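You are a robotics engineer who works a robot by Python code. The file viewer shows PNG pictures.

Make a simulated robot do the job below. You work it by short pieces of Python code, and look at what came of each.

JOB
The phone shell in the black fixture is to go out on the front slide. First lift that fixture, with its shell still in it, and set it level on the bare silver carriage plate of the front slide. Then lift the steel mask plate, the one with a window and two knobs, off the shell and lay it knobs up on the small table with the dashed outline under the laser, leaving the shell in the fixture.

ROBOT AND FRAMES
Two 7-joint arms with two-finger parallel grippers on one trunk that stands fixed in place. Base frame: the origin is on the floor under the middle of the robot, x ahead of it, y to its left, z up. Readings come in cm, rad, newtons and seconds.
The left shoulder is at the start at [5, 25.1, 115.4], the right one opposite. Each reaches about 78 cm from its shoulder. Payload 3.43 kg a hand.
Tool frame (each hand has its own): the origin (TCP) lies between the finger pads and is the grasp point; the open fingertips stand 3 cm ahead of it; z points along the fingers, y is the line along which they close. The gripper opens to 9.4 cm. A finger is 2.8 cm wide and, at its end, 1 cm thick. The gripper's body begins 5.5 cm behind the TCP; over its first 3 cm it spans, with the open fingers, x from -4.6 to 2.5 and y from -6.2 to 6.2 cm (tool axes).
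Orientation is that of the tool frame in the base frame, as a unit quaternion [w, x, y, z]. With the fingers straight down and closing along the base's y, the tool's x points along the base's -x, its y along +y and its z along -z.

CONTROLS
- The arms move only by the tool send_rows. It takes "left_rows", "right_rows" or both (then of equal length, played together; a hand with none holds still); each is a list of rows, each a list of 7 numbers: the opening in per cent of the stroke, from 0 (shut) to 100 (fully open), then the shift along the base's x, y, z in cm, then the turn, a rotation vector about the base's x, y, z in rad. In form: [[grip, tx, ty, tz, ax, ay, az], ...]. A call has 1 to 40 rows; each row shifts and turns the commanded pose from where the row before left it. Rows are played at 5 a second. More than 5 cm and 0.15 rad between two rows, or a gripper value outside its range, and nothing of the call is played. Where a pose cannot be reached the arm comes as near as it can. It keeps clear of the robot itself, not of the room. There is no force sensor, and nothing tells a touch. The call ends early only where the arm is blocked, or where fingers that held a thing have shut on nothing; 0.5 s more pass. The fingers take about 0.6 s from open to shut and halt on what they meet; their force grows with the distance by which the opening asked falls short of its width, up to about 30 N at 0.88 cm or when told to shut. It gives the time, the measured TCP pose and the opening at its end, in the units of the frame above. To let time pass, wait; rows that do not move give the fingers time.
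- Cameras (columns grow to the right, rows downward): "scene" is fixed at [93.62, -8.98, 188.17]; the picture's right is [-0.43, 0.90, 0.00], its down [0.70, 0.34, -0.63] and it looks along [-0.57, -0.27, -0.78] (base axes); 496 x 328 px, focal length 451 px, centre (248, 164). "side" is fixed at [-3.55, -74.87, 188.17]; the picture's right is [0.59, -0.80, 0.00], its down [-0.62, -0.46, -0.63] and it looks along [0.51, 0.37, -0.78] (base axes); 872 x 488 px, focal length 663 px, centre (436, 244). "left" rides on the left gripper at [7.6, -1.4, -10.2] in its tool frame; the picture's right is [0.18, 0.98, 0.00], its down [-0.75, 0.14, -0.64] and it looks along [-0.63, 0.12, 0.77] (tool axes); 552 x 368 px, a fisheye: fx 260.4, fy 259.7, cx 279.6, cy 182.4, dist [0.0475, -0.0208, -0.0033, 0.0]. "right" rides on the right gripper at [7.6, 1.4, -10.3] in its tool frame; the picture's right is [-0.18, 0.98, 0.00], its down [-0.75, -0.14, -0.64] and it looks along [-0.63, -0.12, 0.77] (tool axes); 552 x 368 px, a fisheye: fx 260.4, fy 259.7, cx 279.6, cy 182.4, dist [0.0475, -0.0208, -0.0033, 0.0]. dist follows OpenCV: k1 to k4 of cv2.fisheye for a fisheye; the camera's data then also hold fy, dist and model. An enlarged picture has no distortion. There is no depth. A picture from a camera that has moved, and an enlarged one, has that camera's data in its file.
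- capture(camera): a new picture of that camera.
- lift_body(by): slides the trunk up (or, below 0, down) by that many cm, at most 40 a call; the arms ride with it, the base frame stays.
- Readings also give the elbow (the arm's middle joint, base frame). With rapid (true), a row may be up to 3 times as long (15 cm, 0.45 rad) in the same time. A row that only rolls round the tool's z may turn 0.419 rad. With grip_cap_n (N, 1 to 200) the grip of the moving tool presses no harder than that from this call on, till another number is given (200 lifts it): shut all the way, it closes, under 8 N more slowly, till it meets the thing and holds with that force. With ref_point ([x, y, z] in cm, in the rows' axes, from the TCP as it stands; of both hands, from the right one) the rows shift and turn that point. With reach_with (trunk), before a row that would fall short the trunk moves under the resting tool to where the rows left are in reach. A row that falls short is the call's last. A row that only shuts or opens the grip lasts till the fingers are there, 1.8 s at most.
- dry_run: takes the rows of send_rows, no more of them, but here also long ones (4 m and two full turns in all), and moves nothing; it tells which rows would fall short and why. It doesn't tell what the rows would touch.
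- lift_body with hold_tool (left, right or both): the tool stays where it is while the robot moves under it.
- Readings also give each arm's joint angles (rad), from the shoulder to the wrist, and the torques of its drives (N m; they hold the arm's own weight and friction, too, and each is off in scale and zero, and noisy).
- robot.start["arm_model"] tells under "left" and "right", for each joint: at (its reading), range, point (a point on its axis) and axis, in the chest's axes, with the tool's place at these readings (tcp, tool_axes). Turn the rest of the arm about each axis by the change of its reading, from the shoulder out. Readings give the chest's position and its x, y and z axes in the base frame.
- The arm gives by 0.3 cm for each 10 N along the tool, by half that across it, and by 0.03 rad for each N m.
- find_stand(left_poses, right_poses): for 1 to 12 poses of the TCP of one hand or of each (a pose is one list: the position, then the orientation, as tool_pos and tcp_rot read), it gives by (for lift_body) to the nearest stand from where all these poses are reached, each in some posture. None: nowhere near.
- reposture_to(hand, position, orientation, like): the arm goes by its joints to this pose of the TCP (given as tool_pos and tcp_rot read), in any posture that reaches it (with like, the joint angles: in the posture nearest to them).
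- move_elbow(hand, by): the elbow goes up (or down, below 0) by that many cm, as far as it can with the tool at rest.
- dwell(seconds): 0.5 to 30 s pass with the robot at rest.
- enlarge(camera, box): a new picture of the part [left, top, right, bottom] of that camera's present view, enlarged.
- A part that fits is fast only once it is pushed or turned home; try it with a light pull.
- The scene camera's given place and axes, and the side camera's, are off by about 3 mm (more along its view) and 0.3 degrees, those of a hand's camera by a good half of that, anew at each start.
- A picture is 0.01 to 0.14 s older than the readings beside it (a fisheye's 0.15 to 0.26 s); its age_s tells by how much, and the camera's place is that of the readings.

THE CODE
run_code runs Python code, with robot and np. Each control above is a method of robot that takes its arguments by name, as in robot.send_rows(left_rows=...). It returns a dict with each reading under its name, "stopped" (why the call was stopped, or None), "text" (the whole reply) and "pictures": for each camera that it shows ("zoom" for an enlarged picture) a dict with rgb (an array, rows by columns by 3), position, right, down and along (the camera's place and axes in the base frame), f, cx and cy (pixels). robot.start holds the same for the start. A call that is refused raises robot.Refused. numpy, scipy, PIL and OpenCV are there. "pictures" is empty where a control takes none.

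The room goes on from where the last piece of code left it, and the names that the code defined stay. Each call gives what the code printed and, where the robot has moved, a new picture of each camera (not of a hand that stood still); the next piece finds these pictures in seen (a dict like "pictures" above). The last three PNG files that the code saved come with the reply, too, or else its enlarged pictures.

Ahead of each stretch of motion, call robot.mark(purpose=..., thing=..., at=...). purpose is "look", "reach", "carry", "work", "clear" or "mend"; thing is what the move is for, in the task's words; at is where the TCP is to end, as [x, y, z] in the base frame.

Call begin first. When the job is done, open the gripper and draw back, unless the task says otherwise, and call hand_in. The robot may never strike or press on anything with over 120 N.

Request:
begin()

```text
The code runs in /workdir/runs/start0.
time_s: 0.0
left_tool_pos: [34.19, -0.8, 126.17]
left_tcp_rot: [0.0, -0.001, 1.0, 0.0]
left_width: 9.4
left_joint angles: [2.206, 0.065, -1.342, 1.302, 2.155, -1.95, 1.428]
left_joint torques: [8.62, 2.63, 5.71, -3.28, -0.04, 0.11, -0.06]
left_elbow: [28.62, 25.06, 133.22]
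right_tool_pos: [26.43, -30.59, 128.98]
right_tcp_rot: [-0.001, 0.0, 1.0, 0.001]
right_width: 9.41
right_joint angles: [0.026, 2.272, 0.754, 1.812, -0.618, 1.951, -2.423]
right_joint torques: [4.15, 4.95, 3.57, -3.91, 0.02, -0.03, 0.01]
right_elbow: [5.94, -46.82, 135.66]
trunk travel left (down, up): [-36.9, 6.3]
chest position: [0.02, 0.01, 115.37]
chest axes: [[1.0, 0.0002, 0.0], [-0.0002, 1.0, 0.0], [0.0, 0.0, 1.0]]
at 0 s; pictures: scene, right, left, side
```

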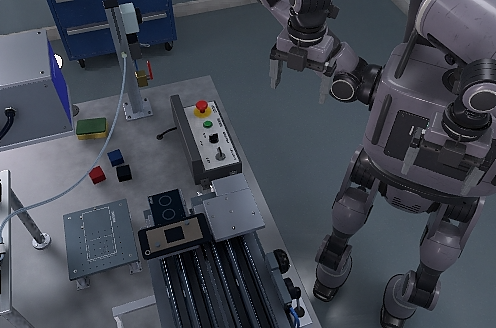

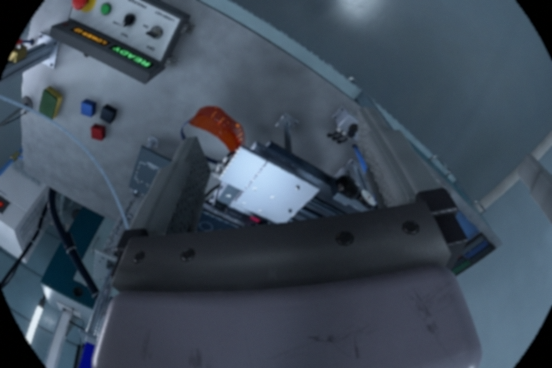

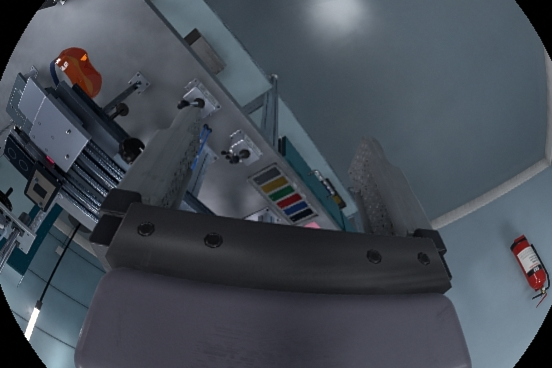

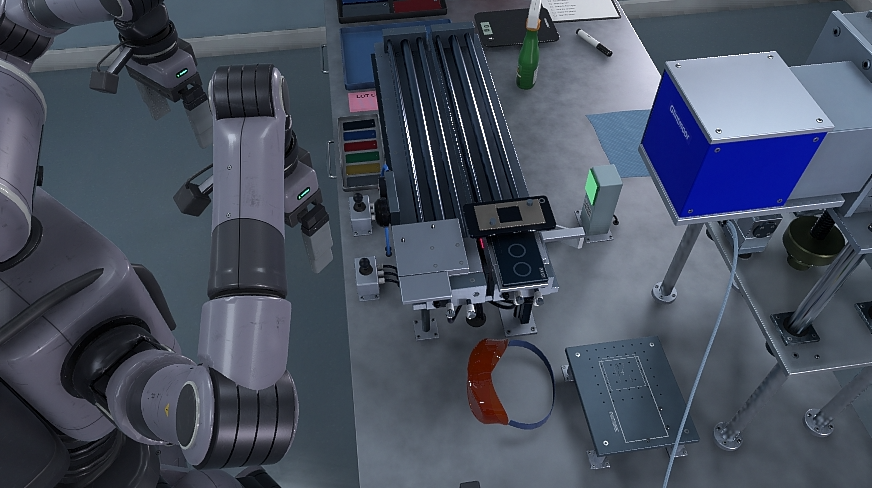

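```python
from PIL import Image
import json
def save(p,name,scale=1):
    im=Image.fromarray(p['rgb'])
    if scale!=1: im=im.resize((int(im.width*scale),int(im.height*scale)),Image.LANCZOS)
    im.save(name)
z1=robot.enlarge(camera='side',box=[380,170,580,320])['pictures']['zoom']
z2=robot.enlarge(camera='scene',box=[125,170,275,280])['pictures']['zoom']
z3=robot.enlarge(camera='side',box=[455,180,565,260])['pictures']['zoom']
for z in (z1,z2,z3): print({k:(v if k!='rgb' else v.shape) for k,v in z.items()})
print(robot.start.keys())
print(robot.start['arm_model'])
```

```text
{'position': array([ -3.55, -74.87, 188.17]), 'right': array([ 0.5949, -0.8038,  0.    ]), 'down': array([-0.6248, -0.4624, -0.6292]), 'along': array([ 0.5057,  0.3743, -0.7773]), 'f': 2156.3, 'cx': 292.9, 'cy': 240.7, 'age_s': 0.073, 'rgb': (488, 872, 3)}
{'position': array([ 93.62,  -8.98, 188.17]), 'right': array([-0.4339,  0.901 ,  0.    ]), 'down': array([ 0.7014,  0.3378, -0.6277]), 'along': array([-0.5655, -0.2724, -0.7785]), 'f': 1343.6, 'cx': 391.1, 'cy': -17.9, 'age_s': 0.071, 'rgb': (328, 496, 3)}
{'position': array([ -3.55, -74.87, 188.17]), 'right': array([ 0.5949, -0.8038,  0.    ]), 'down': array([-0.6248, -0.4624, -0.6292]), 'along': array([ 0.5057,  0.3743, -0.7773]), 'f': 4043.0, 'cx': -15.4, 'cy': 390.4, 'age_s': 0.073, 'rgb': (488, 872, 3)}
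dict_keys(['stopped', 'text', 'time_s', 'left_tool_pos', 'left_tcp_rot', 'left_width', 'left_joint angles', 'left_joint torques', 'left_elbow', 'right_tool_pos', 'right_tcp_rot', 'right_width', 'right_joint angles', 'right_joint torques', 'right_elbow', 'trunk travel left (down, up)', 'chest position', 'chest axes', 'pictures', 'arm_model'])
{'left': {'at': [2.20627, 0.06528, -1.34181, 1.30184, 2.15513, -1.94918, 1.42838], 'range': [[-1.15192, 2.96706], [-0.40143, 2.56563], [-2.56563, 2.56563], [0.03491, 2.51327], [-2.86234, 2.86234], [-2.00713, 2.00713], [-3.00197, 3.00197]], 'point': [[5.0, 18.67, 0.0], [5.0, 25.11, 0.0], [12.17, 25.7, 5.29], [28.73, 25.11, 18.07], [31.55, 17.28, 22.5], [34.15, -0.73, 29.75], [34.15, -0.73, 24.25]], 'axis': [[0.0, -1.0, 0.0], [-0.5936, 0.0, 0.8047], [-0.803, -0.0652, -0.5924], [0.59, -0.2265, -0.7749], [-0.1328, 0.9195, -0.3699], [-0.9897, -0.1429, 0.0], [-0.0001, 0.0006, 1.0]], 'slides': [False, False, False, False, False, False, False], 'tcp': [34.15, -0.74, 10.75], 'tool_axes': [[-1.0, -0.0011, -0.0001], [-0.0011, 1.0, -0.0006], [0.0001, -0.0006, -1.0]]}, 'right': {'at': [0.02635, 2.27294, 0.75398, 1.8113, -0.61715, 1.95163, -2.42252], 'range': [[-1.15192, 2.96706], [-0.40143, 2.56563], [-2.56563, 2.56563], [0.03491, 2.51327], [-2.86234, 2.86234], [-2.00713, 2.00713], [-3.00197, 3.00197]], 'point': [[5.0, -18.67, 0.0], [5.0, -25.11, 0.0], [4.85, -31.93, 5.76], [5.92, -46.95, 20.3], [12.67, -42.59, 25.24], [26.34, -30.62, 32.53], [26.34, -30.61, 27.03]], 'axis': [[0.0, -1.0, 0.0], [-0.9997, 0.0, -0.0264], [-0.0171, -0.7635, 0.6456], [-0.6991, 0.4708, 0.5382], [0.6983, 0.6113, 0.3723], [-0.6591, 0.7521, 0.0014], [-0.0004, 0.0016, -1.0]], 'slides': [False, False, False, False, False, False, False], 'tcp': [26.33, -30.59, 13.53], 'tool_axes':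 [[-1.0, -0.0005, 0.0004], [-0.0005, 1.0, 0.0016], [-0.0004, 0.0016, -1.0]]}}
at 0 s; pictures: 002_zoom.png, 003_zoom.png, 004_zoom.png
```

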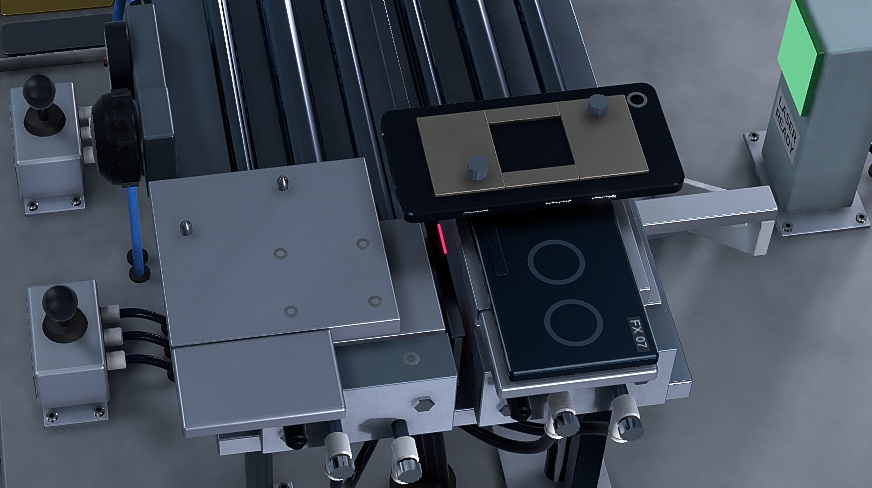

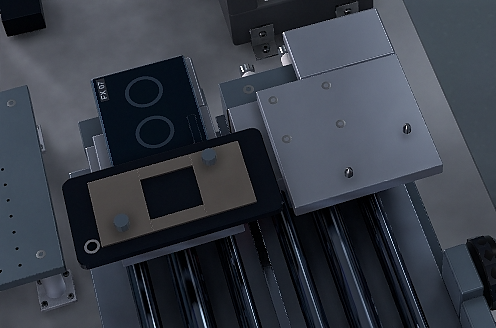

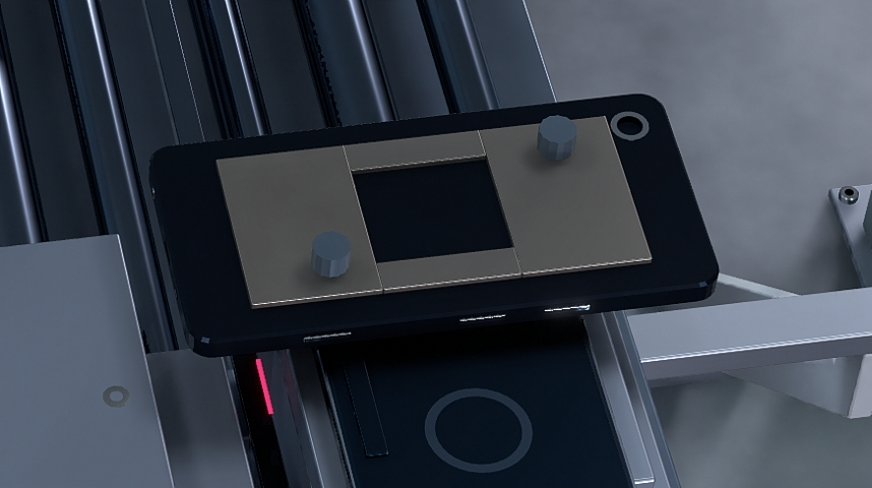

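```python
def zoom(cam,box):
    return robot.enlarge(camera=cam,box=box)['pictures']['zoom']
Z={}
Z['sF']=zoom('side',[450,190,590,310])
Z['cF']=zoom('scene',[130,182,225,268])
Z['cC']=zoom('scene',[195,168,285,250])
save(Z['sF'],'sF.png',1.5);save(Z['cF'],'cF.png',2.5);save(Z['cC'],'cC.png',2.5)
```

```text
at 0 s; pictures: sF.png, cF.png, cC.png
```

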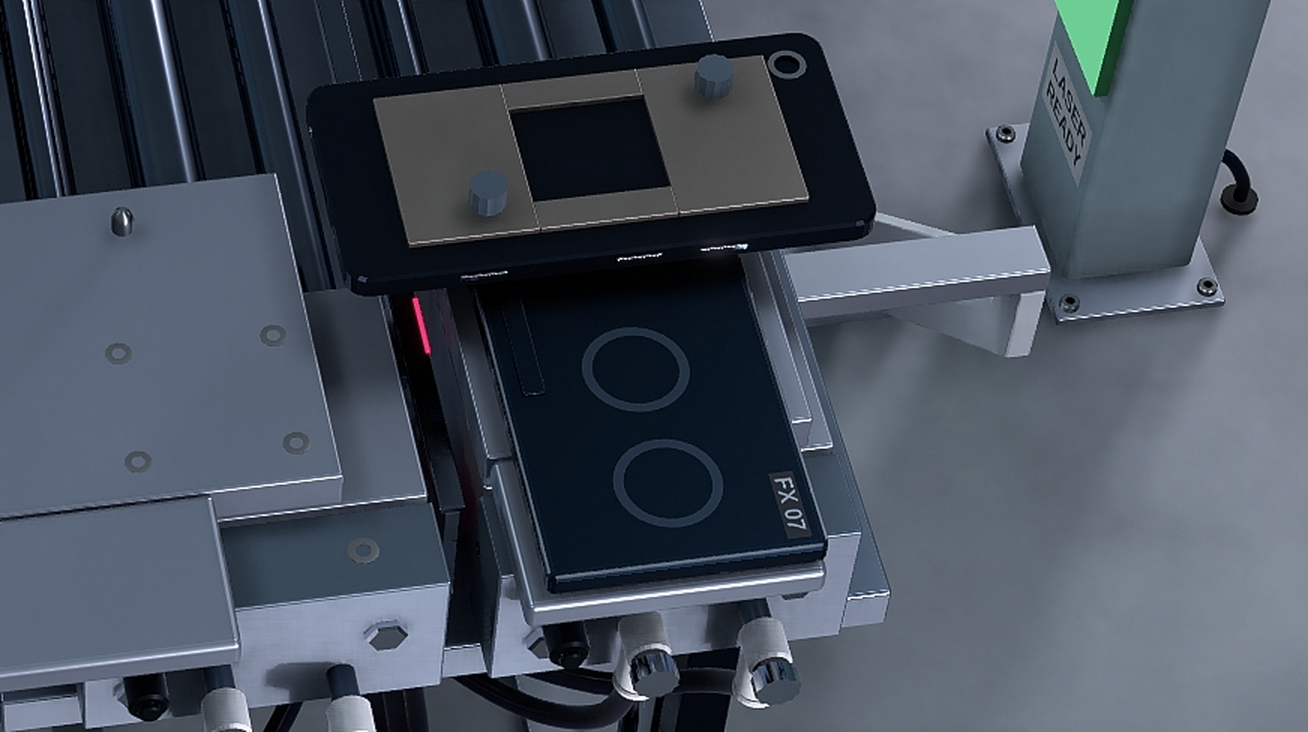

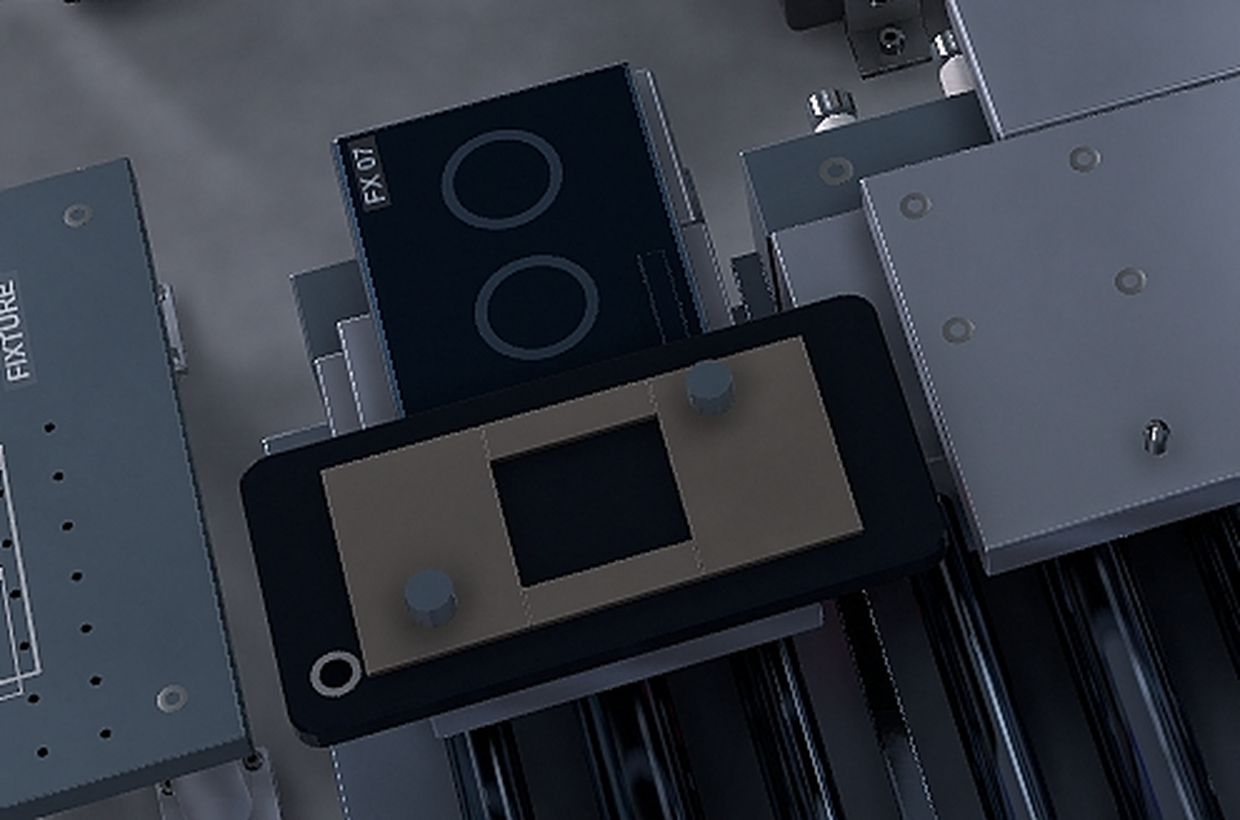

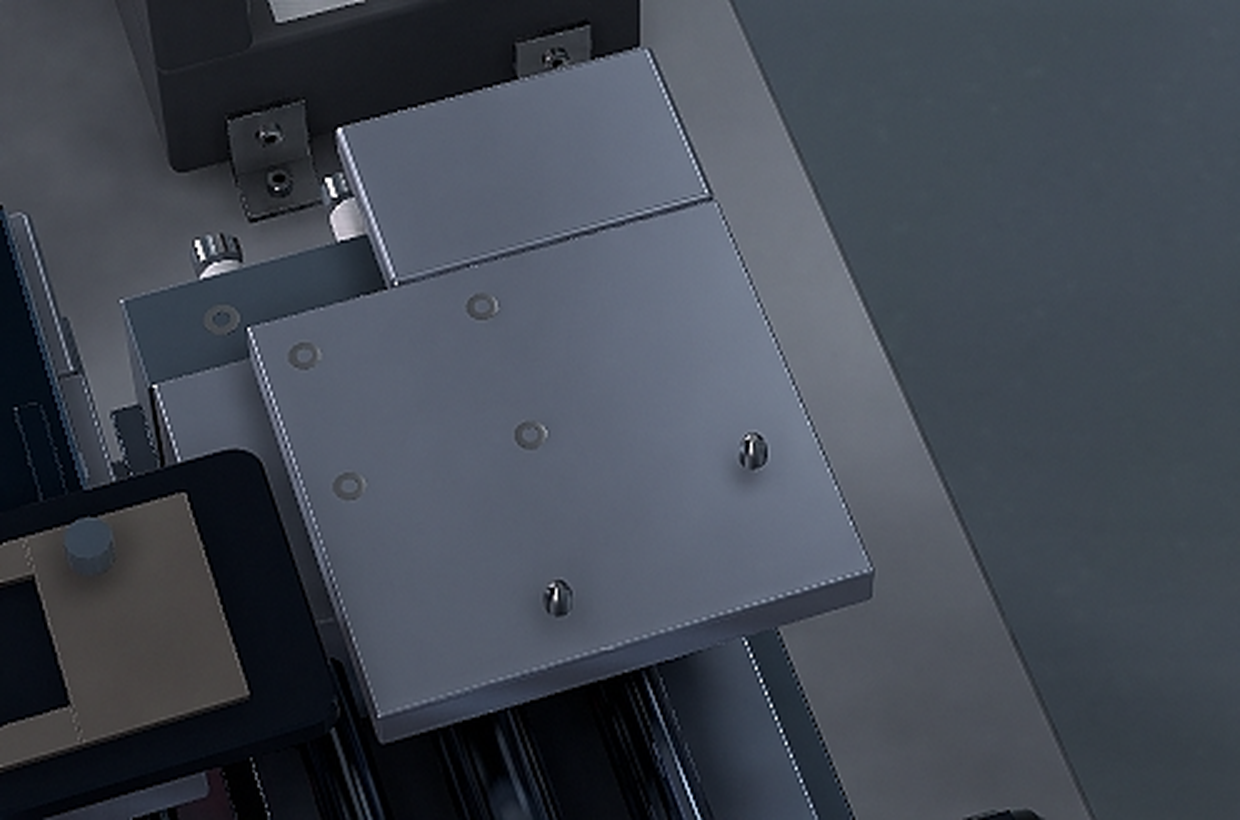

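```python
def ray(p,uv,s=1):
    u,v=(uv[0]+0.5)/s-0.5,(uv[1]+0.5)/s-0.5
    if p.get('dist') is not None:
        import cv2
        K=np.array([[p['f'],0,p['cx']],[0,p['fy'],p['cy']],[0,0,1]])
        x,y=cv2.fisheye.undistortPoints(np.array([[[u,v]]],float),K,np.array(p['dist'],float))[0,0]
    else:
        x=(u-p['cx'])/p['f'];y=(v-p['cy'])/p['f']
    d=np.array(p['along'])+x*np.array(p['right'])+y*np.array(p['down'])
    return np.array(p['position'],float),d/np.linalg.norm(d)
def tri(*rs):
    A=np.zeros((3,3));b=np.zeros(3)
    for o,d in rs:
        M=np.eye(3)-np.outer(d,d);A+=M;b+=M@o
    X=np.linalg.solve(A,b)
    return X,[round(float(np.linalg.norm(np.cross(X-o,d))),2) for o,d in rs]
def onz(r,z):
    o,d=r;return o+d*(z-o[2])/d[2]
def proj(p,X,s=1):
    d=np.array(X,float)-np.array(p['position'])
    x=d@np.array(p['right']);y=d@np.array(p['down']);z=d@np.array(p['along'])
    if p.get('dist') is not None:
        r=np.hypot(x,y);th=np.arctan2(r,z);k=p['dist']
        td=th*(1+k[0]*th**2+k[1]*th**4+k[2]*th**6+k[3]*th**8)
        u=p['cx']+p['f']*td*x/r;v=p['cy']+p['fy']*td*y/r
    else:
        u=p['cx']+p['f']*x/z;v=p['cy']+p['f']*y/z
    return np.array([(u+0.5)*s-0.5,(v+0.5)*s-0.5])
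np.set_printoptions(precision=2,suppress=True,linewidth=150)
pairs={
'camring':((787,65),(335,673)),
'knobFar':((714,68),(430,590)),
'knobNear':((488,184),(709,380)),
'mask_a':((374,98),(863,529)),
'mask_b':((762,56),(369,676)),
'mask_c':((808,199),(320,471)),
'mask_d':((410,245),(801,336)),
'ring1':((636,369),(537,307)),
'ring2':((667,482),(502,179)),
'fx_c1':((826,541),(335,140)),
'fx_c2':((552,578),(628,63)),
'scr1':((273,335),(957,330)),
'scr2':((296,442),(914,205)),
'scr3':((138,461),(1084,158)),
'scr4':((118,353),(1130,281)),
'car_c1':((340,476),(862,181)),
'car_c2':((275,174),(987,549)),
'pin':((121,208),(1157,421)),
}
P={}
for k,(a,b) in pairs.items():
    P[k],e=tri(ray(Z['sF'],a,1.5),ray(Z['cF'],b,2.5));print(k,P[k],e)
Z['sC']=zoom('side',[380,212,490,312]);save(Z['sC'],'sC.png',1.5)
Z['sT']=zoom('side',[550,325,720,475]);save(Z['sT'],'sT.png',1.5)
Z['cT']=zoom('scene',[50,190,155,295]);save(Z['cT'],'cT.png',2.5)
```

```text
camring [ 64.88 -44.95 109.31] [0.42, 0.42]
knobFar [ 62.83 -43.82 110.27] [0.43, 0.43]
knobNear [ 56.03 -41.25 110.2 ] [0.42, 0.42]
mask_a [ 57.38 -36.84 109.4 ] [0.42, 0.42]
mask_b [ 64.68 -44.26 109.39] [0.44, 0.44]
mask_c [ 61.09 -47.83 109.4 ] [0.42, 0.42]
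mask_d [ 53.8  -40.4  109.32] [0.43, 0.43]
ring1 [ 54.89 -46.65 107.78] [0.45, 0.45]
ring2 [ 52.32 -49.18 107.77] [0.45, 0.45]
fx_c1 [ 53.06 -53.24 107.76] [0.5, 0.5]
fx_c2 [ 48.25 -48.39 107.62] [0.48, 0.48]
scr1 [ 50.95 -38.25 106.94] [0.4, 0.4]
scr2 [ 48.44 -40.73 106.95] [0.4, 0.4]
scr3 [ 45.62 -37.85 106.92] [0.4, 0.4]
scr4 [ 48.12 -35.38 106.91] [0.39, 0.39]
car_c1 [ 48.31 -42.18 106.81] [0.41, 0.41]
car_c2 [ 55.5  -35.07 106.91] [0.41, 0.41]
pin [ 51.54 -32.94 107.76] [0.38, 0.38]
at 0 s; pictures: sC.png, sT.png, cT.png
```

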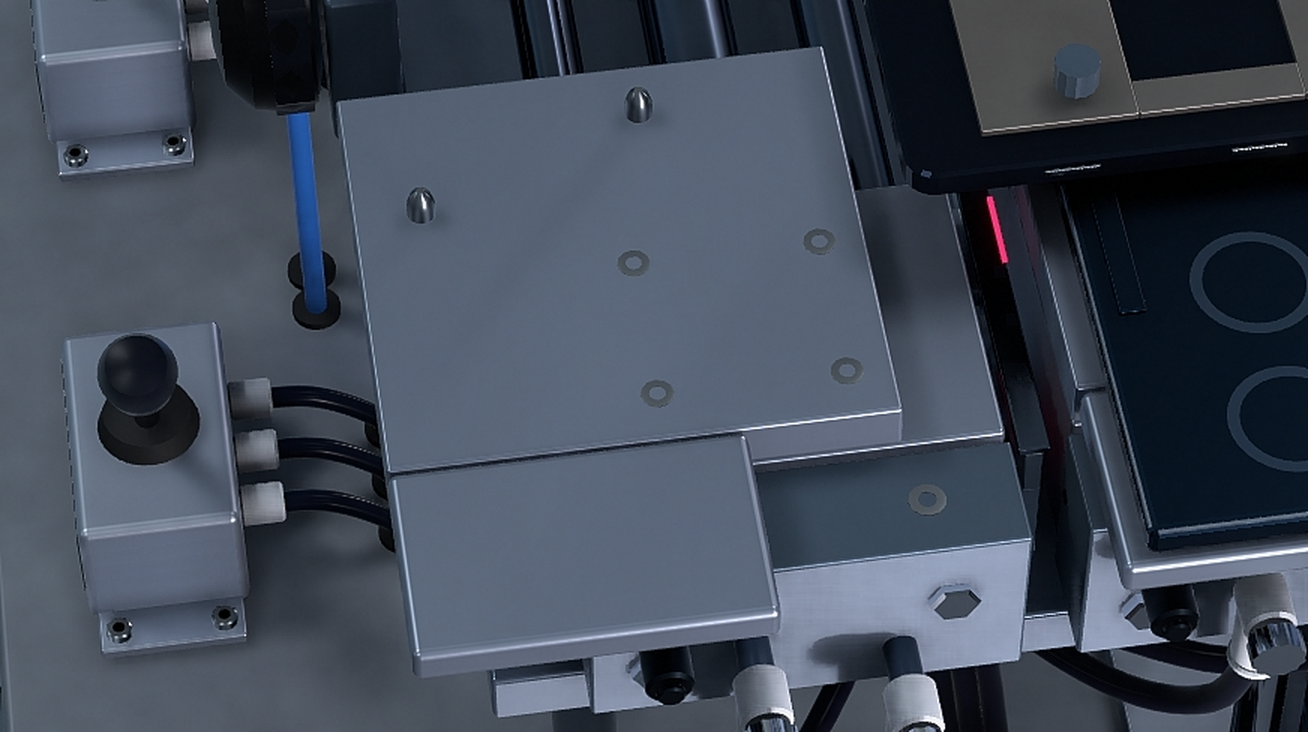

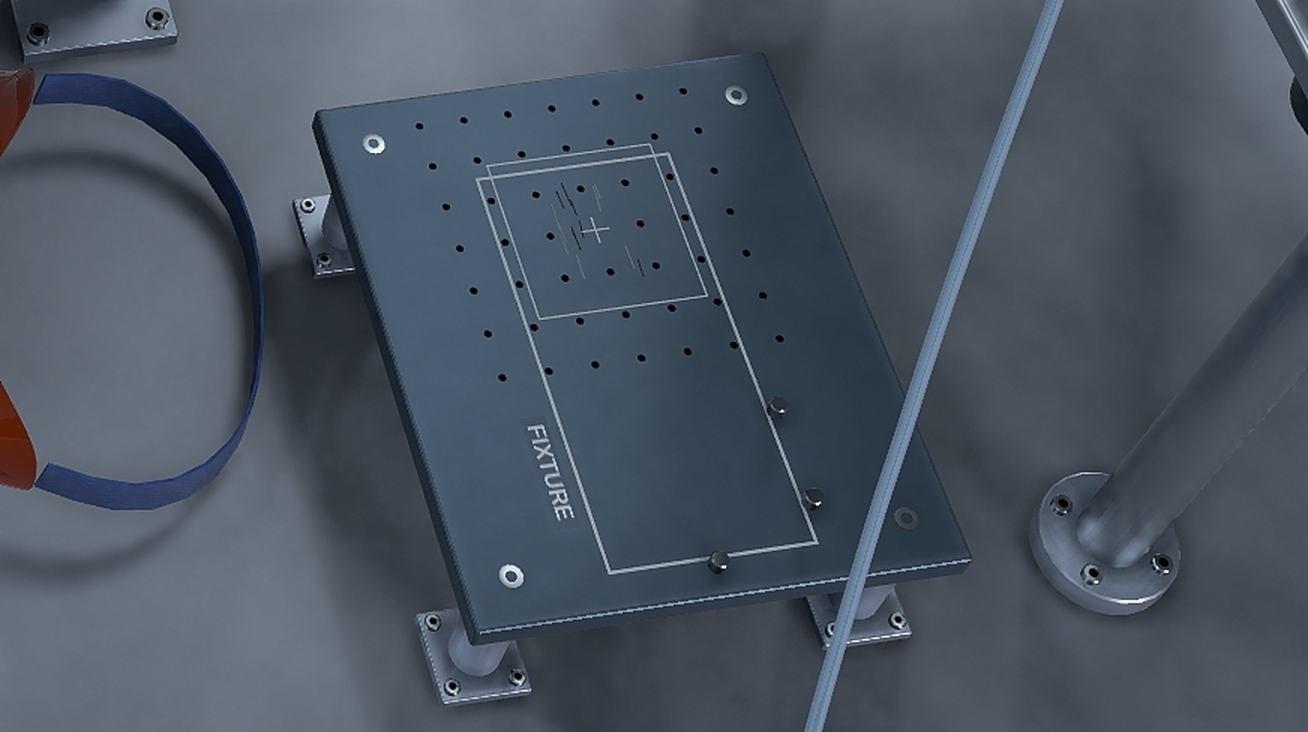

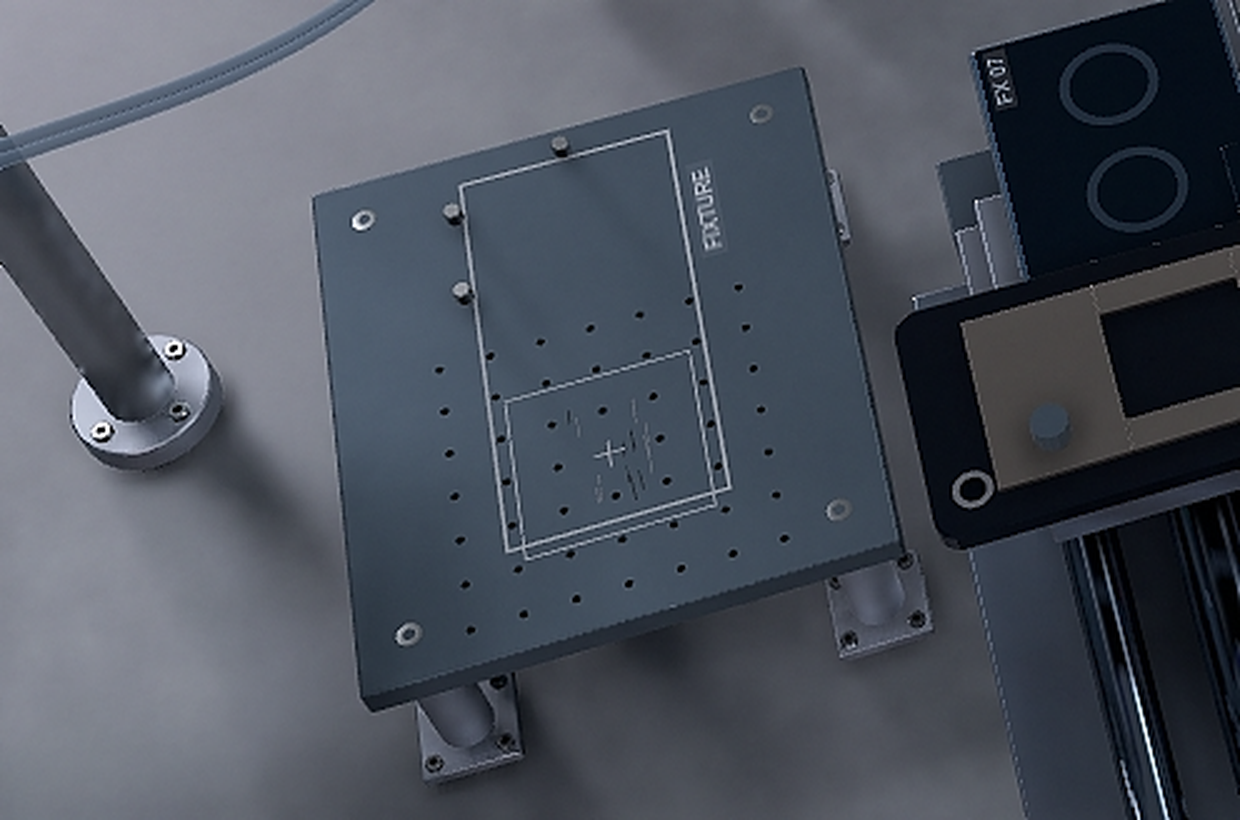

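```python
pairsT={
't_c1':((317,110),(901,541)),
't_c2':((763,53),(362,695)),
't_c3':((970,558),(313,196)),
't_c4':((478,632),(803,67)),
't_cross':((595,230),(610,453)),
'o1':((477,180),(730,488)),
'o2':((669,153),(507,551)),
'o3':((817,542),(460,186)),
'o4':((610,573),(668,131)),
'tp1':((779,403),(460,290)),
'tp2':((814,495),(451,211)),
'tp3':((719,559),(559,143)),
}
for k,(a,b) in pairsT.items():
    P[k],e=tri(ray(Z['sT'],a,1.5),ray(Z['cT'],b,2.5));print(k,P[k],e)
pairsC={
'pinA':((639,88),(558,581)),
'pinB':((420,188),(754,434)),
'pinAb':((638,117),(557,610)),
'pinBb':((421,217),(751,463)),
'cc1':((899,410),(248,327)),
'cc2':((821,47),(378,717)),
'cc3':((338,102),(873,568)),
'cc4':((388,473),(715,201)),
'ce1':((776,611),(338,128)),
'ce2':((415,658),(648,48)),
'ce3':((745,435),(395,283)),
}
for k,(a,b) in pairsC.items():
    P[k],e=tri(ray(Z['sC'],a,1.5),ray(Z['cC'],b,2.5));print(k,P[k],e)
Z['r0']=zoom('right',[170,110,350,240]);save(Z['r0'],'r0.png',2)
Z['l0']=zoom('left',[0,70,130,230]);save(Z['l0'],'l0.png',2.5)
Z['l1']=zoom('left',[0,130,80,220]);save(Z['l1'],'l1.png',2.5)
```

```text
t_c1 [ 58.34 -57.33  84.35] [0.51, 0.51]
t_c2 [ 70.14 -69.47  84.53] [0.49, 0.49]
t_c3 [ 56.21 -83.25  84.46] [0.53, 0.53]
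t_c4 [ 44.31 -71.23  84.26] [0.57, 0.57]
t_cross [ 59.86 -67.74  84.47] [0.51, 0.51]
o1 [ 59.19 -63.42  84.43] [0.5, 0.5]
o2 [ 64.2  -68.5   84.57] [0.51, 0.51]
o3 [ 53.69 -78.91  84.47] [0.54, 0.54]
o4 [ 48.67 -73.83  84.38] [0.55, 0.55]
tp1 [ 57.24 -75.81  85.07] [0.51, 0.51]
tp2 [ 54.86 -78.13  85.05] [0.53, 0.53]
tp3 [ 50.96 -76.55  84.98] [0.51, 0.51]
pinA [ 51.55 -32.96 107.78] [0.41, 0.41]
pinB [ 46.53 -30.85 107.74] [0.4, 0.4]
pinAb [ 51.61 -32.94 106.74] [0.37, 0.37]
pinBb [ 46.58 -30.84 106.69] [0.35, 0.35]
cc1 [ 48.27 -42.2  106.87] [0.4, 0.4]
cc2 [ 55.52 -35.07 106.91] [0.39, 0.39]
cc3 [ 47.94 -27.41 106.88] [0.38, 0.38]
cc4 [ 40.75 -34.53 106.71] [0.39, 0.39]
ce1 [ 42.64 -43.06 106.79] [0.41, 0.41]
ce2 [ 37.48 -37.8  106.64] [0.4, 0.4]
ce3 [ 45.85 -39.92 106.8 ] [0.44, 0.44]
at 0 s; pictures: r0.png, l0.png, l1.png
```

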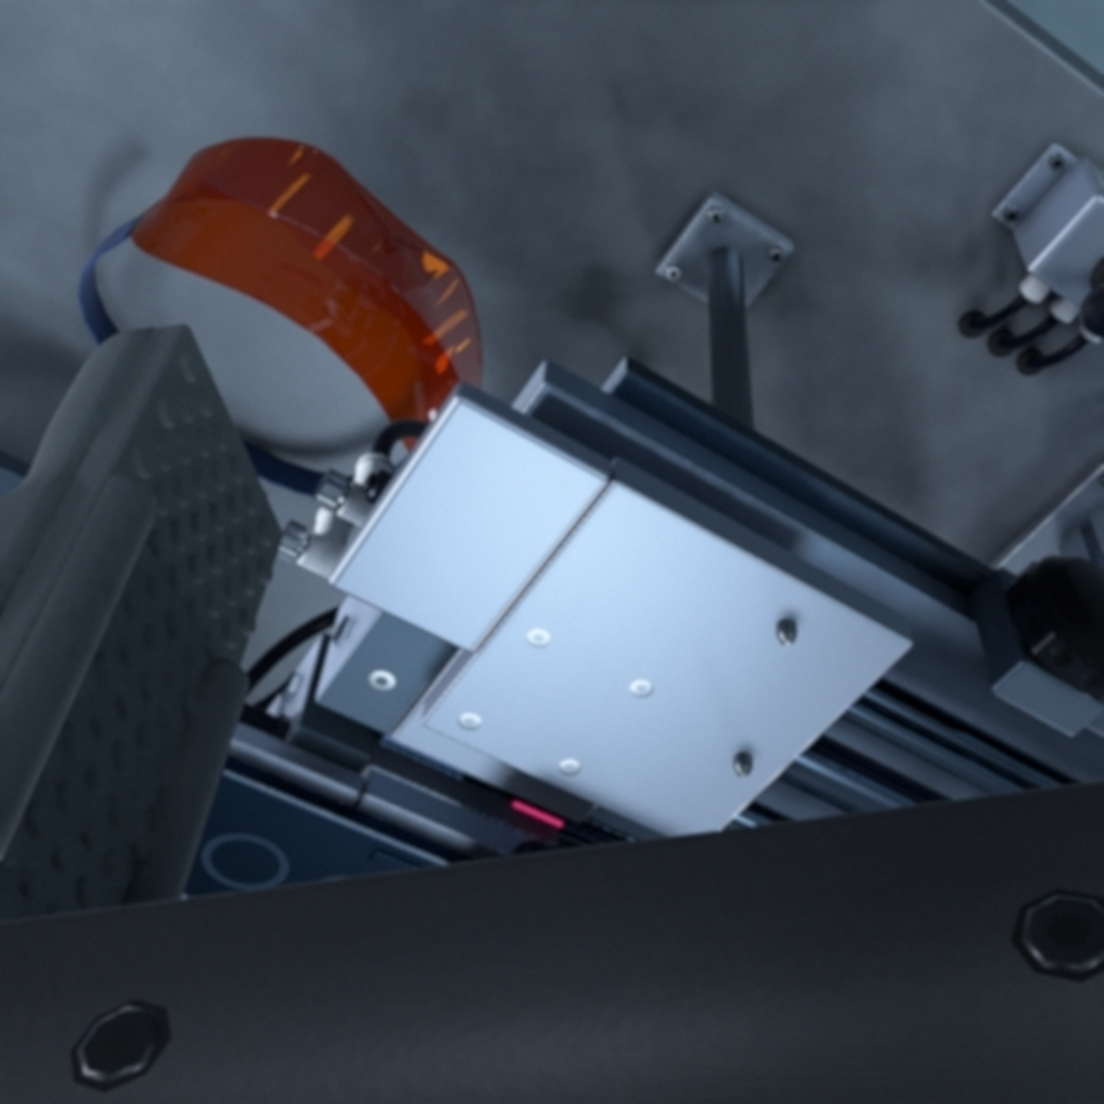

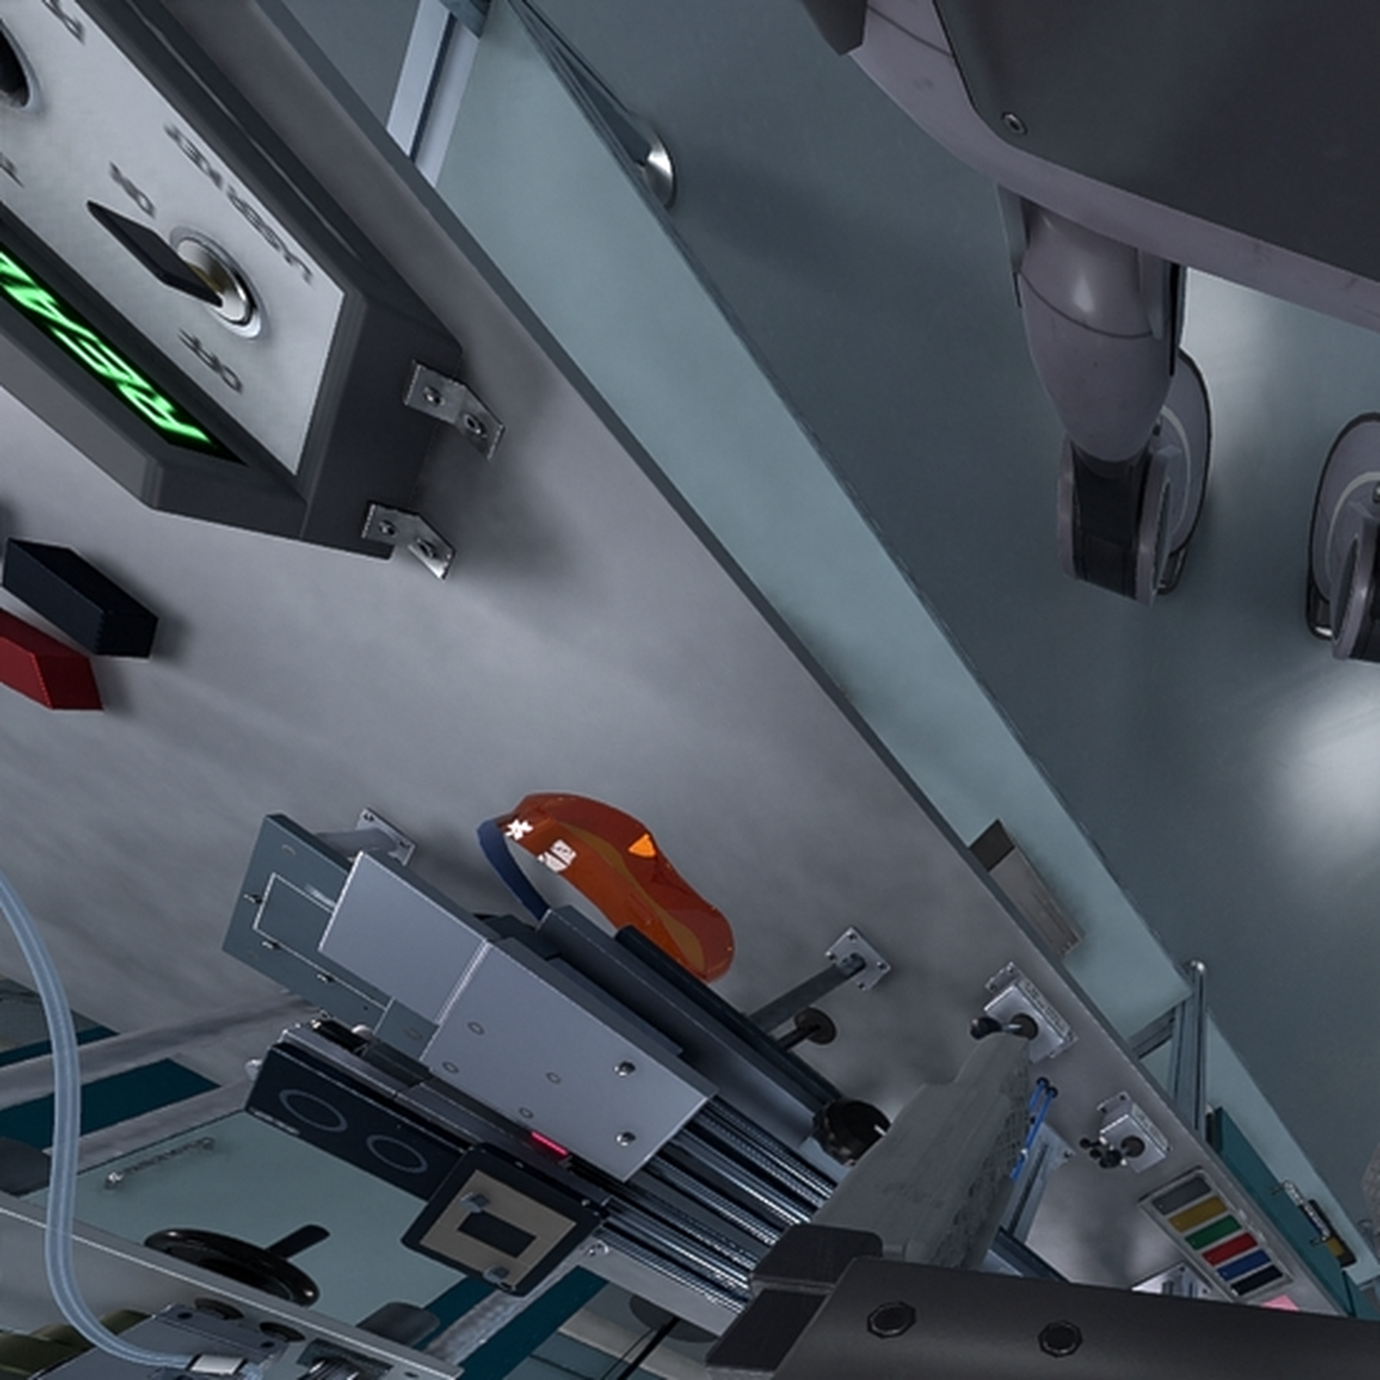

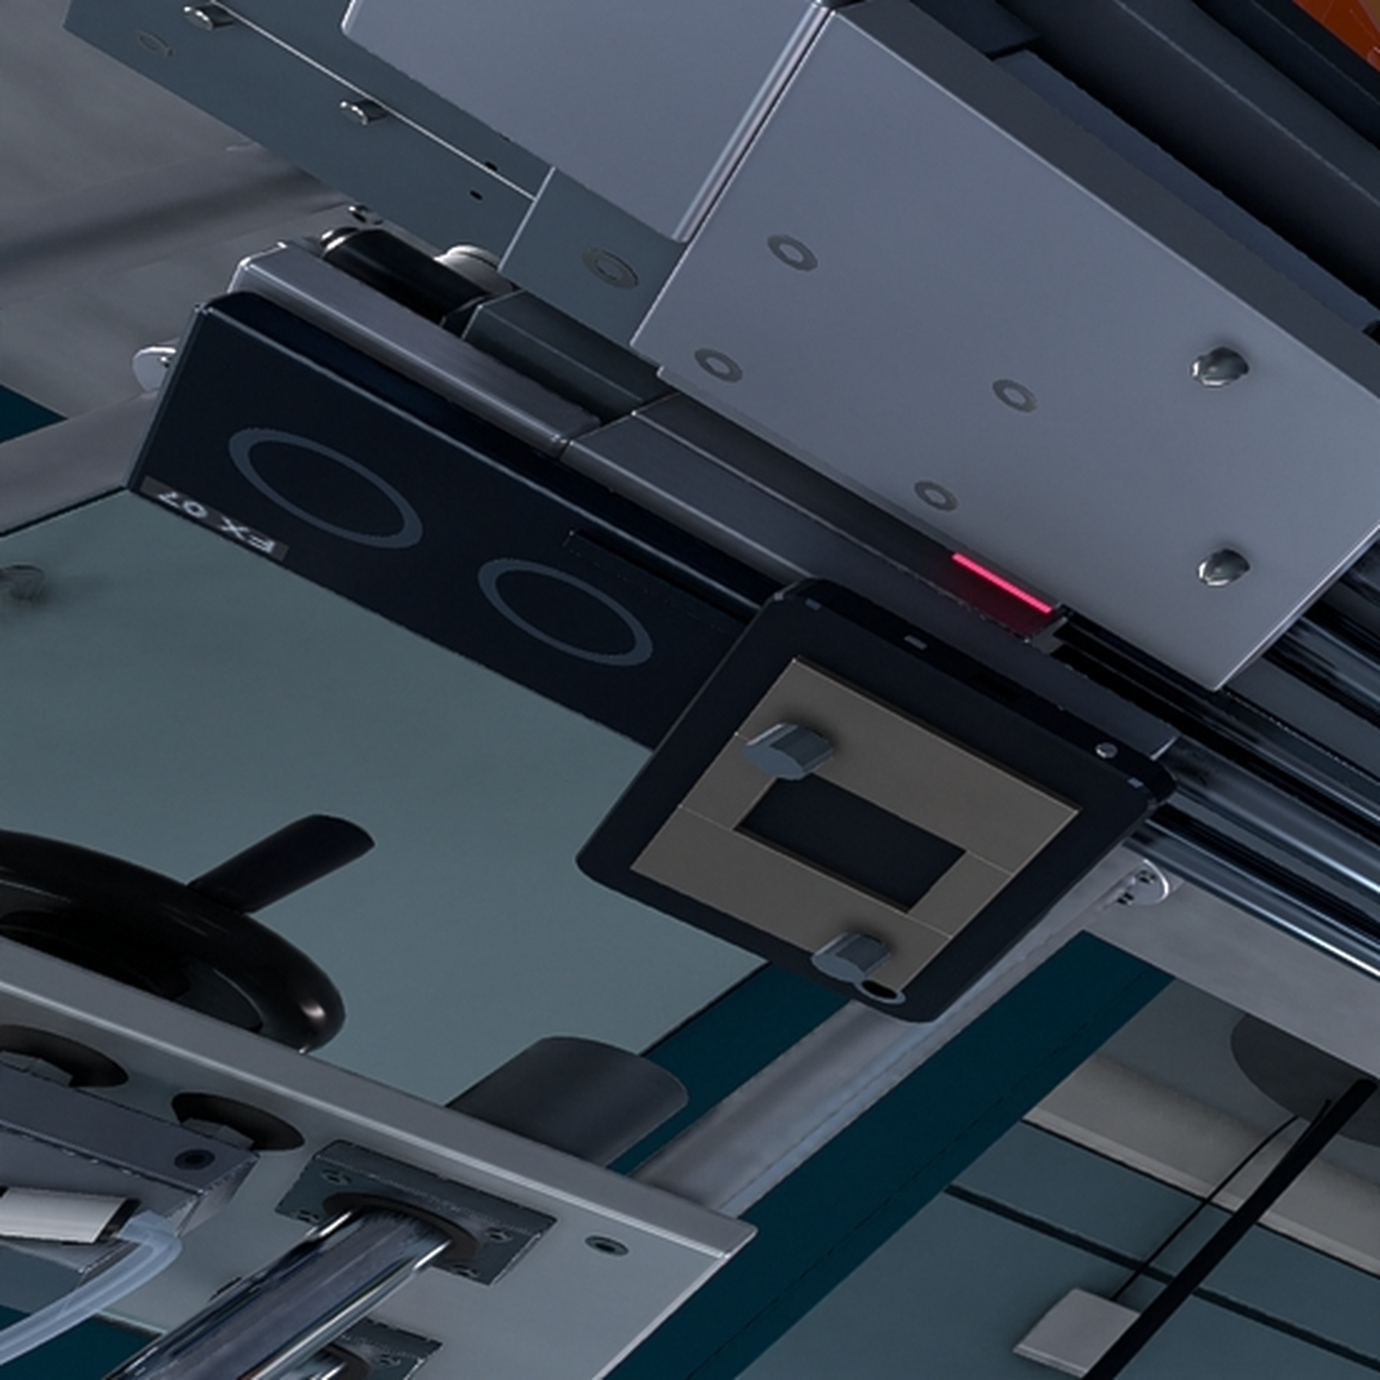

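```python
from scipy.optimize import least_squares
from scipy.spatial.transform import Rotation as Rot
def q2R(q): return Rot.from_quat([q[1],q[2],q[3],q[0]]).as_matrix()
def R2q(R):
    q=Rot.from_matrix(R).as_quat();return [float(q[3]),float(q[0]),float(q[1]),float(q[2])]
for k in Z: print(k,{a:(b if a!='rgb' else b.shape) for a,b in Z[k].items() if a in('position','along','f','cx','cy','rgb','dist')})
obs=[]  # (name, pic, scale, uv)
for k,(a,b) in pairs.items():
    if k in('car_c1','car_c2','pin'): continue
    obs+= [(k,'sF',1.5,a),(k,'cF',2.5,b)]
for k,(a,b) in pairsT.items(): obs+= [(k,'sT',1.5,a),(k,'cT',2.5,b)]
for k,(a,b) in pairsC.items():
    if k.endswith('b'): continue
    obs+= [(k,'sC',1.5,a),(k,'cC',2.5,b)]
for k,a in {'scr1':(936,496),'scr2':(718,364),'scr3':(792,252),'scr4':(1014,395),'cc1':(632,343),'cc2':(1215,690),'ring1':(565,611),'ring2':(325,488),'mask_a':(1081,810),'mask_d':(796,658),'mask_c':(631,869),'camring':(880,993)}.items(): obs.append((k,'l1',2.5,a))
for k,a in {'t_c4':(267,816),'t_c3':(222,946),'o4':(277,875),'o3':(256,924)}.items(): obs.append((k,'l0',2.5,a))
for k,a in {'scr1':(569,766),'scr2':(469,720),'scr3':(538,636),'scr4':(641,687),'cc3':(912,642),'cc1':(424,723),'ring2':(245,861)}.items(): obs.append((k,'r0',2,a))
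camof={'s':'side','c':'scene','l':'left','r':'right'}
cams=['side','scene','left','right']
def corr(p,c):
    # c: 6 numbers in camera axes (for hand cameras: tool axes)
    B=p.get('B',np.eye(3))
    Rm=B@Rot.from_rotvec(c[3:]).as_matrix()@B.T
    q=dict(p);q['position']=np.array(p['position'])+B@c[:3]
    for a in('right','down','along'): q[a]=Rm@np.array(p[a])
    return q
for k in('l0','l1'): Z[k]['B']=q2R(robot.start['left_tcp_rot'])
Z['r0']['B']=q2R(robot.start['right_tcp_rot'])
def bundle(obs,verbose=True):
    names=sorted({o[0] for o in obs})
    x0=np.concatenate([np.zeros(24)]+[P[n] for n in names])
    def res(x):
        r=[]
        C={c:x[6*i:6*i+6] for i,c in enumerate(cams)}
        pc={k:corr(Z[k],C[camof[k[0]]]) for k in {o[1] for o in obs}}
        for n,k,s,uv in obs:
            i=24+3*names.index(n)
            r+=list((proj(pc[k],x[i:i+3],s)-np.array(uv))/2.0)
        for c in cams:
            m=1 if c in('side','scene') else 0.55
            r+=list(C[c][:3]/(0.3*m))+list(C[c][3:]/(np.radians(0.25)*m))
        return np.array(r)
    s=least_squares(res,x0,loss='soft_l1')
    C={c:s.x[6*i:6*i+6] for i,c in enumerate(cams)}
    Q={n:s.x[24+3*i:27+3*i] for i,n in enumerate(names)}
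    r=res(s.x)
    if verbose:
        for c in cams: print(c,C[c][:3],np.degrees(C[c][3:]))
        print([(o[0],o[1],(2*r[2*i:2*i+2]).round(1)) for i,o in enumerate(obs) if np.hypot(*r[2*i:2*i+2])>1.2])
    return C,Q
C,Q=bundle(obs)
for n in Q: print(n,Q[n])
```

```text
sF {'position': array([ -3.55, -74.87, 188.17]), 'along': array([ 0.51,  0.37, -0.78]), 'f': 2695.3, 'cx': 94.4, 'cy': 219.6, 'rgb': (488, 872, 3)}
cF {'position': array([ 93.62,  -8.98, 188.17]), 'along': array([-0.57, -0.27, -0.78]), 'f': 1718.5, 'cx': 516.9, 'cy': -68.7, 'rgb': (328, 496, 3)}
cC {'position': array([ 93.62,  -8.98, 188.17]), 'along': array([-0.57, -0.27, -0.78]), 'f': 1802.3, 'cx': 280.0, 'cy': -16.0, 'rgb': (328, 496, 3)}
sC {'position': array([ -3.55, -74.87, 188.17]), 'along': array([ 0.51,  0.37, -0.78]), 'f': 3234.4, 'cx': 440.9, 'cy': 156.2, 'rgb': (488, 872, 3)}
sT {'position': array([ -3.55, -74.87, 188.17]), 'along': array([ 0.51,  0.37, -0.78]), 'f': 2156.3, 'cx': -211.4, 'cy': -263.5, 'rgb': (488, 872, 3)}
cT {'position': array([ 93.62,  -8.98, 188.17]), 'along': array([-0.57, -0.27, -0.78]), 'f': 1407.5, 'cx': 702.5, 'cy': -81.2, 'rgb': (328, 496, 3)}
r0 {'position': array([ 18.64, -29.06, 139.01]), 'along': array([ 0.63, -0.12, -0.77]), 'f': 748.1, 'cx': 340.4, 'cy': 299.7, 'rgb': (552, 552, 3)}
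l0 {'position': array([ 26.55,  -2.18, 136.32]), 'along': array([ 0.63,  0.12, -0.77]), 'f': 225.4, 'cx': 483.3, 'cy': 483.3, 'rgb': (552, 552, 3)}
l1 {'position': array([ 26.55,  -2.18, 136.32]), 'along': array([ 0.63,  0.12, -0.77]), 'f': 645.3, 'cx': 1155.4, 'cy': 307.4, 'rgb': (552, 552, 3)}
side [ 0.05  0.06 -0.1 ] [0.07 0.15 0.11]
scene [ 0.06 -0.25  0.16] [-0.02  0.16  0.39]
left [-0.    0.    0.14] [ 0.04 -0.05  0.02]
right [ 0.04  0.04 -0.11] [-0.01 -0.02  0.02]
[('t_c3', 'l0', array([0.4, 3.6])), ('o3', 'l0', array([-0.6,  4.4])), ('cc1', 'r0', array([-2.5, -1.2]))]
camring [ 64.72 -45.09 109.41]
cc1 [ 48.06 -42.44 107.1 ]
cc2 [ 55.25 -35.32 107.08]
cc3 [ 47.61 -27.73 107.11]
cc4 [ 40.47 -34.86 107.  ]
ce1 [ 42.42 -43.34 107.06]
ce2 [ 37.23 -38.14 106.96]
ce3 [ 45.61 -40.2  107.04]
fx_c1 [ 52.91 -53.43 107.93]
fx_c2 [ 48.06 -48.63 107.83]
knobFar [ 62.62 -44.   110.38]
knobNear [ 55.8  -41.48 110.36]
mask_a [ 57.11 -37.06 109.5 ]
mask_b [ 64.48 -44.43 109.49]
mask_c [ 60.93 -47.99 109.53]
mask_d [ 53.57 -40.63 109.48]
o1 [ 59.05 -63.54  84.59]
o2 [ 64.1  -68.6   84.68]
o3 [ 53.65 -79.04  84.59]
o4 [ 48.62 -73.97  84.55]
pinA [ 51.26 -33.24 107.98]
pinB [ 46.23 -31.16 107.98]
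ring1 [ 54.67 -46.88 107.95]
ring2 [ 52.12 -49.41 107.97]
scr1 [ 50.69 -38.53 107.16]
scr2 [ 48.2  -41.   107.17]
scr3 [ 45.36 -38.15 107.17]
scr4 [ 47.84 -35.68 107.17]
t_c1 [ 58.16 -57.47  84.54]
t_c2 [ 70.05 -69.54  84.61]
t_c3 [ 56.19 -83.37  84.57]
t_c4 [ 44.23 -71.4   84.51]
t_cross [ 59.75 -67.86  84.61]
tp1 [ 57.18 -75.92  85.2 ]
tp2 [ 54.82 -78.25  85.19]
tp3 [ 50.91 -76.69  85.16]
at 0 s; pictures: none, as the robot has not moved
```

```python
import cv2
def ang(a,b): d=Q[b]-Q[a];return round(float(np.degrees(np.arctan2(d[1],d[0]))),2),round(float(np.linalg.norm(d)),2)
for a,b in [('cc3','cc2'),('cc4','cc1'),('t_c1','t_c2'),('t_c4','t_c3'),('t_c4','t_c1'),('cc1','cc2'),('ce2','cc3'),('mask_a','mask_b'),('mask_d','mask_c'),('mask_d','mask_a'),('ring2','ring1'),('fx_c2','fx_c1'),('o1','o2'),('o4','o1'),('knobNear','knobFar')]: print(a,b,ang(a,b))
th=np.radians(-45.1)
A=np.array([np.cos(th),np.sin(th),0]);Bv=np.array([-np.sin(th),np.cos(th),0]);U=np.array([0,0,1.])
S=np.stack([A,Bv,U],1)
O=np.array([Q['cc4'][0],Q['cc4'][1],0])
def st(X): return S.T@(np.array(X)-O)
def ba(a,b,z): return O+S@np.array([a,b,z],float)
for n in Q: print(n,st(Q[n]))
def ZC(k): return corr(Z[k],C[camof[k[0]]])
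def projN(p,X):
    d=X-np.array(p['position'])
    x=d@np.array(p['right']);y=d@np.array(p['down']);z=d@np.array(p['along'])
    if p.get('dist') is not None:
        r=np.hypot(x,y);t=np.arctan2(r,z);k=p['dist']
        td=t*(1+k[0]*t**2+k[1]*t**4+k[2]*t**6+k[3]*t**8)
        return p['cx']+p['f']*td*x/r,p['cy']+p['fy']*td*y/r
    return p['cx']+p['f']*x/z,p['cy']+p['f']*y/z
def ortho(p,z,ar,br,ppc=40,gamma=0.6,grid=True):
    aa,bb=np.meshgrid(np.arange(ar[0],ar[1],1/ppc),np.arange(br[1],br[0],-1/ppc))
    X=O+aa[...,None]*A+bb[...,None]*Bv+z*U
    u,v=projN(p,X)
    im=cv2.remap(p['rgb'],u.astype('f'),v.astype('f'),cv2.INTER_CUBIC)
    im=(255*(im/255.)**gamma).astype('uint8')
    if grid:
        for a in range(int(np.ceil(ar[0])),int(ar[1])+1):
            for b in range(int(np.ceil(br[0])),int(br[1])+1):
                cv2.circle(im,(int((a-ar[0])*ppc),int((br[1]-b)*ppc)),1,(255,255,0),-1)
            cv2.putText(im,str(a),(int((a-ar[0])*ppc)-5,12),0,0.4,(255,255,0))
        for b in range(int(np.ceil(br[0])),int(br[1])+1): cv2.putText(im,str(b),(0,int((br[1]-b)*ppc)+4),0,0.4,(255,255,0))
    return im
Z['s1']=z1;Z['c1']=z2
Image.fromarray(ortho(ZC('s1'),107.13,(-2,28),(-8,14))).save('o1.png')
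Image.fromarray(ortho(ZC('c1'),107.13,(-2,28),(-8,14))).save('o2.png')
Image.fromarray(ortho(ZC('l1'),107.13,(-2,28),(-8,14))).save('o3.png')
```

```text
cc3 cc2 (-44.84, 10.76)
cc4 cc1 (-44.99, 10.73)
t_c1 t_c2 (-45.44, 16.95)
t_c4 t_c3 (-45.04, 16.92)
t_c4 t_c1 (45.01, 19.7)
cc1 cc2 (44.72, 10.12)
ce2 cc3 (45.08, 14.7)
mask_a mask_b (-44.99, 10.42)
mask_d mask_c (-45.0, 10.42)
mask_d mask_a (45.19, 5.03)
ring2 ring1 (44.76, 3.59)
fx_c2 fx_c1 (-44.76, 6.82)
o1 o2 (-45.04, 7.15)
o4 o1 (44.99, 14.75)
knobNear knobFar (-20.3, 7.27)
camring [ 24.36   9.95 109.41]
cc1 [ 10.73   0.02 107.1 ]
cc2 [ 10.76  10.14 107.08]
cc3 [ -0.01  10.09 107.11]
cc4 [  0.   0. 107.]
ce1 [  7.39  -4.61 107.06]
ce2 [  0.04  -4.61 106.96]
ce3 [  7.41  -0.14 107.04]
fx_c1 [ 21.93  -4.31 107.93]
fx_c2 [ 15.12  -4.35 107.83]
knobFar [ 22.11   9.24 110.38]
knobNear [ 15.51   6.19 110.36]
mask_a [ 13.31  10.23 109.5 ]
mask_b [ 23.73  10.25 109.49]
mask_c [ 23.75   5.22 109.53]
mask_d [ 13.33   5.2  109.48]
o1 [33.43 -7.09 84.59]
o2 [40.58 -7.08 84.68]
o3 [ 40.59 -21.86  84.59]
o4 [ 33.45 -21.84  84.55]
pinA [  6.47   8.79 107.98]
pinB [  1.45   6.69 107.98]
ring1 [ 18.54   1.57 107.95]
ring2 [ 18.53  -2.02 107.97]
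scr1 [  9.81   4.65 107.16]
scr2 [  9.81   1.13 107.17]
scr3 [  5.79   1.14 107.17]
scr4 [  5.79   4.64 107.17]
t_c1 [28.5  -3.43 84.54]
t_c2 [45.45 -3.53 84.61]
t_c3 [ 45.45 -23.11  84.57]
t_c4 [ 28.54 -23.13  84.51]
t_cross [36.98 -9.64 84.61]
tp1 [ 40.88 -17.15  85.2 ]
tp2 [ 40.86 -20.47  85.19]
tp3 [ 37.   -22.13  85.16]
at 0 s; pictures: o1.png, o2.png, o3.png
```

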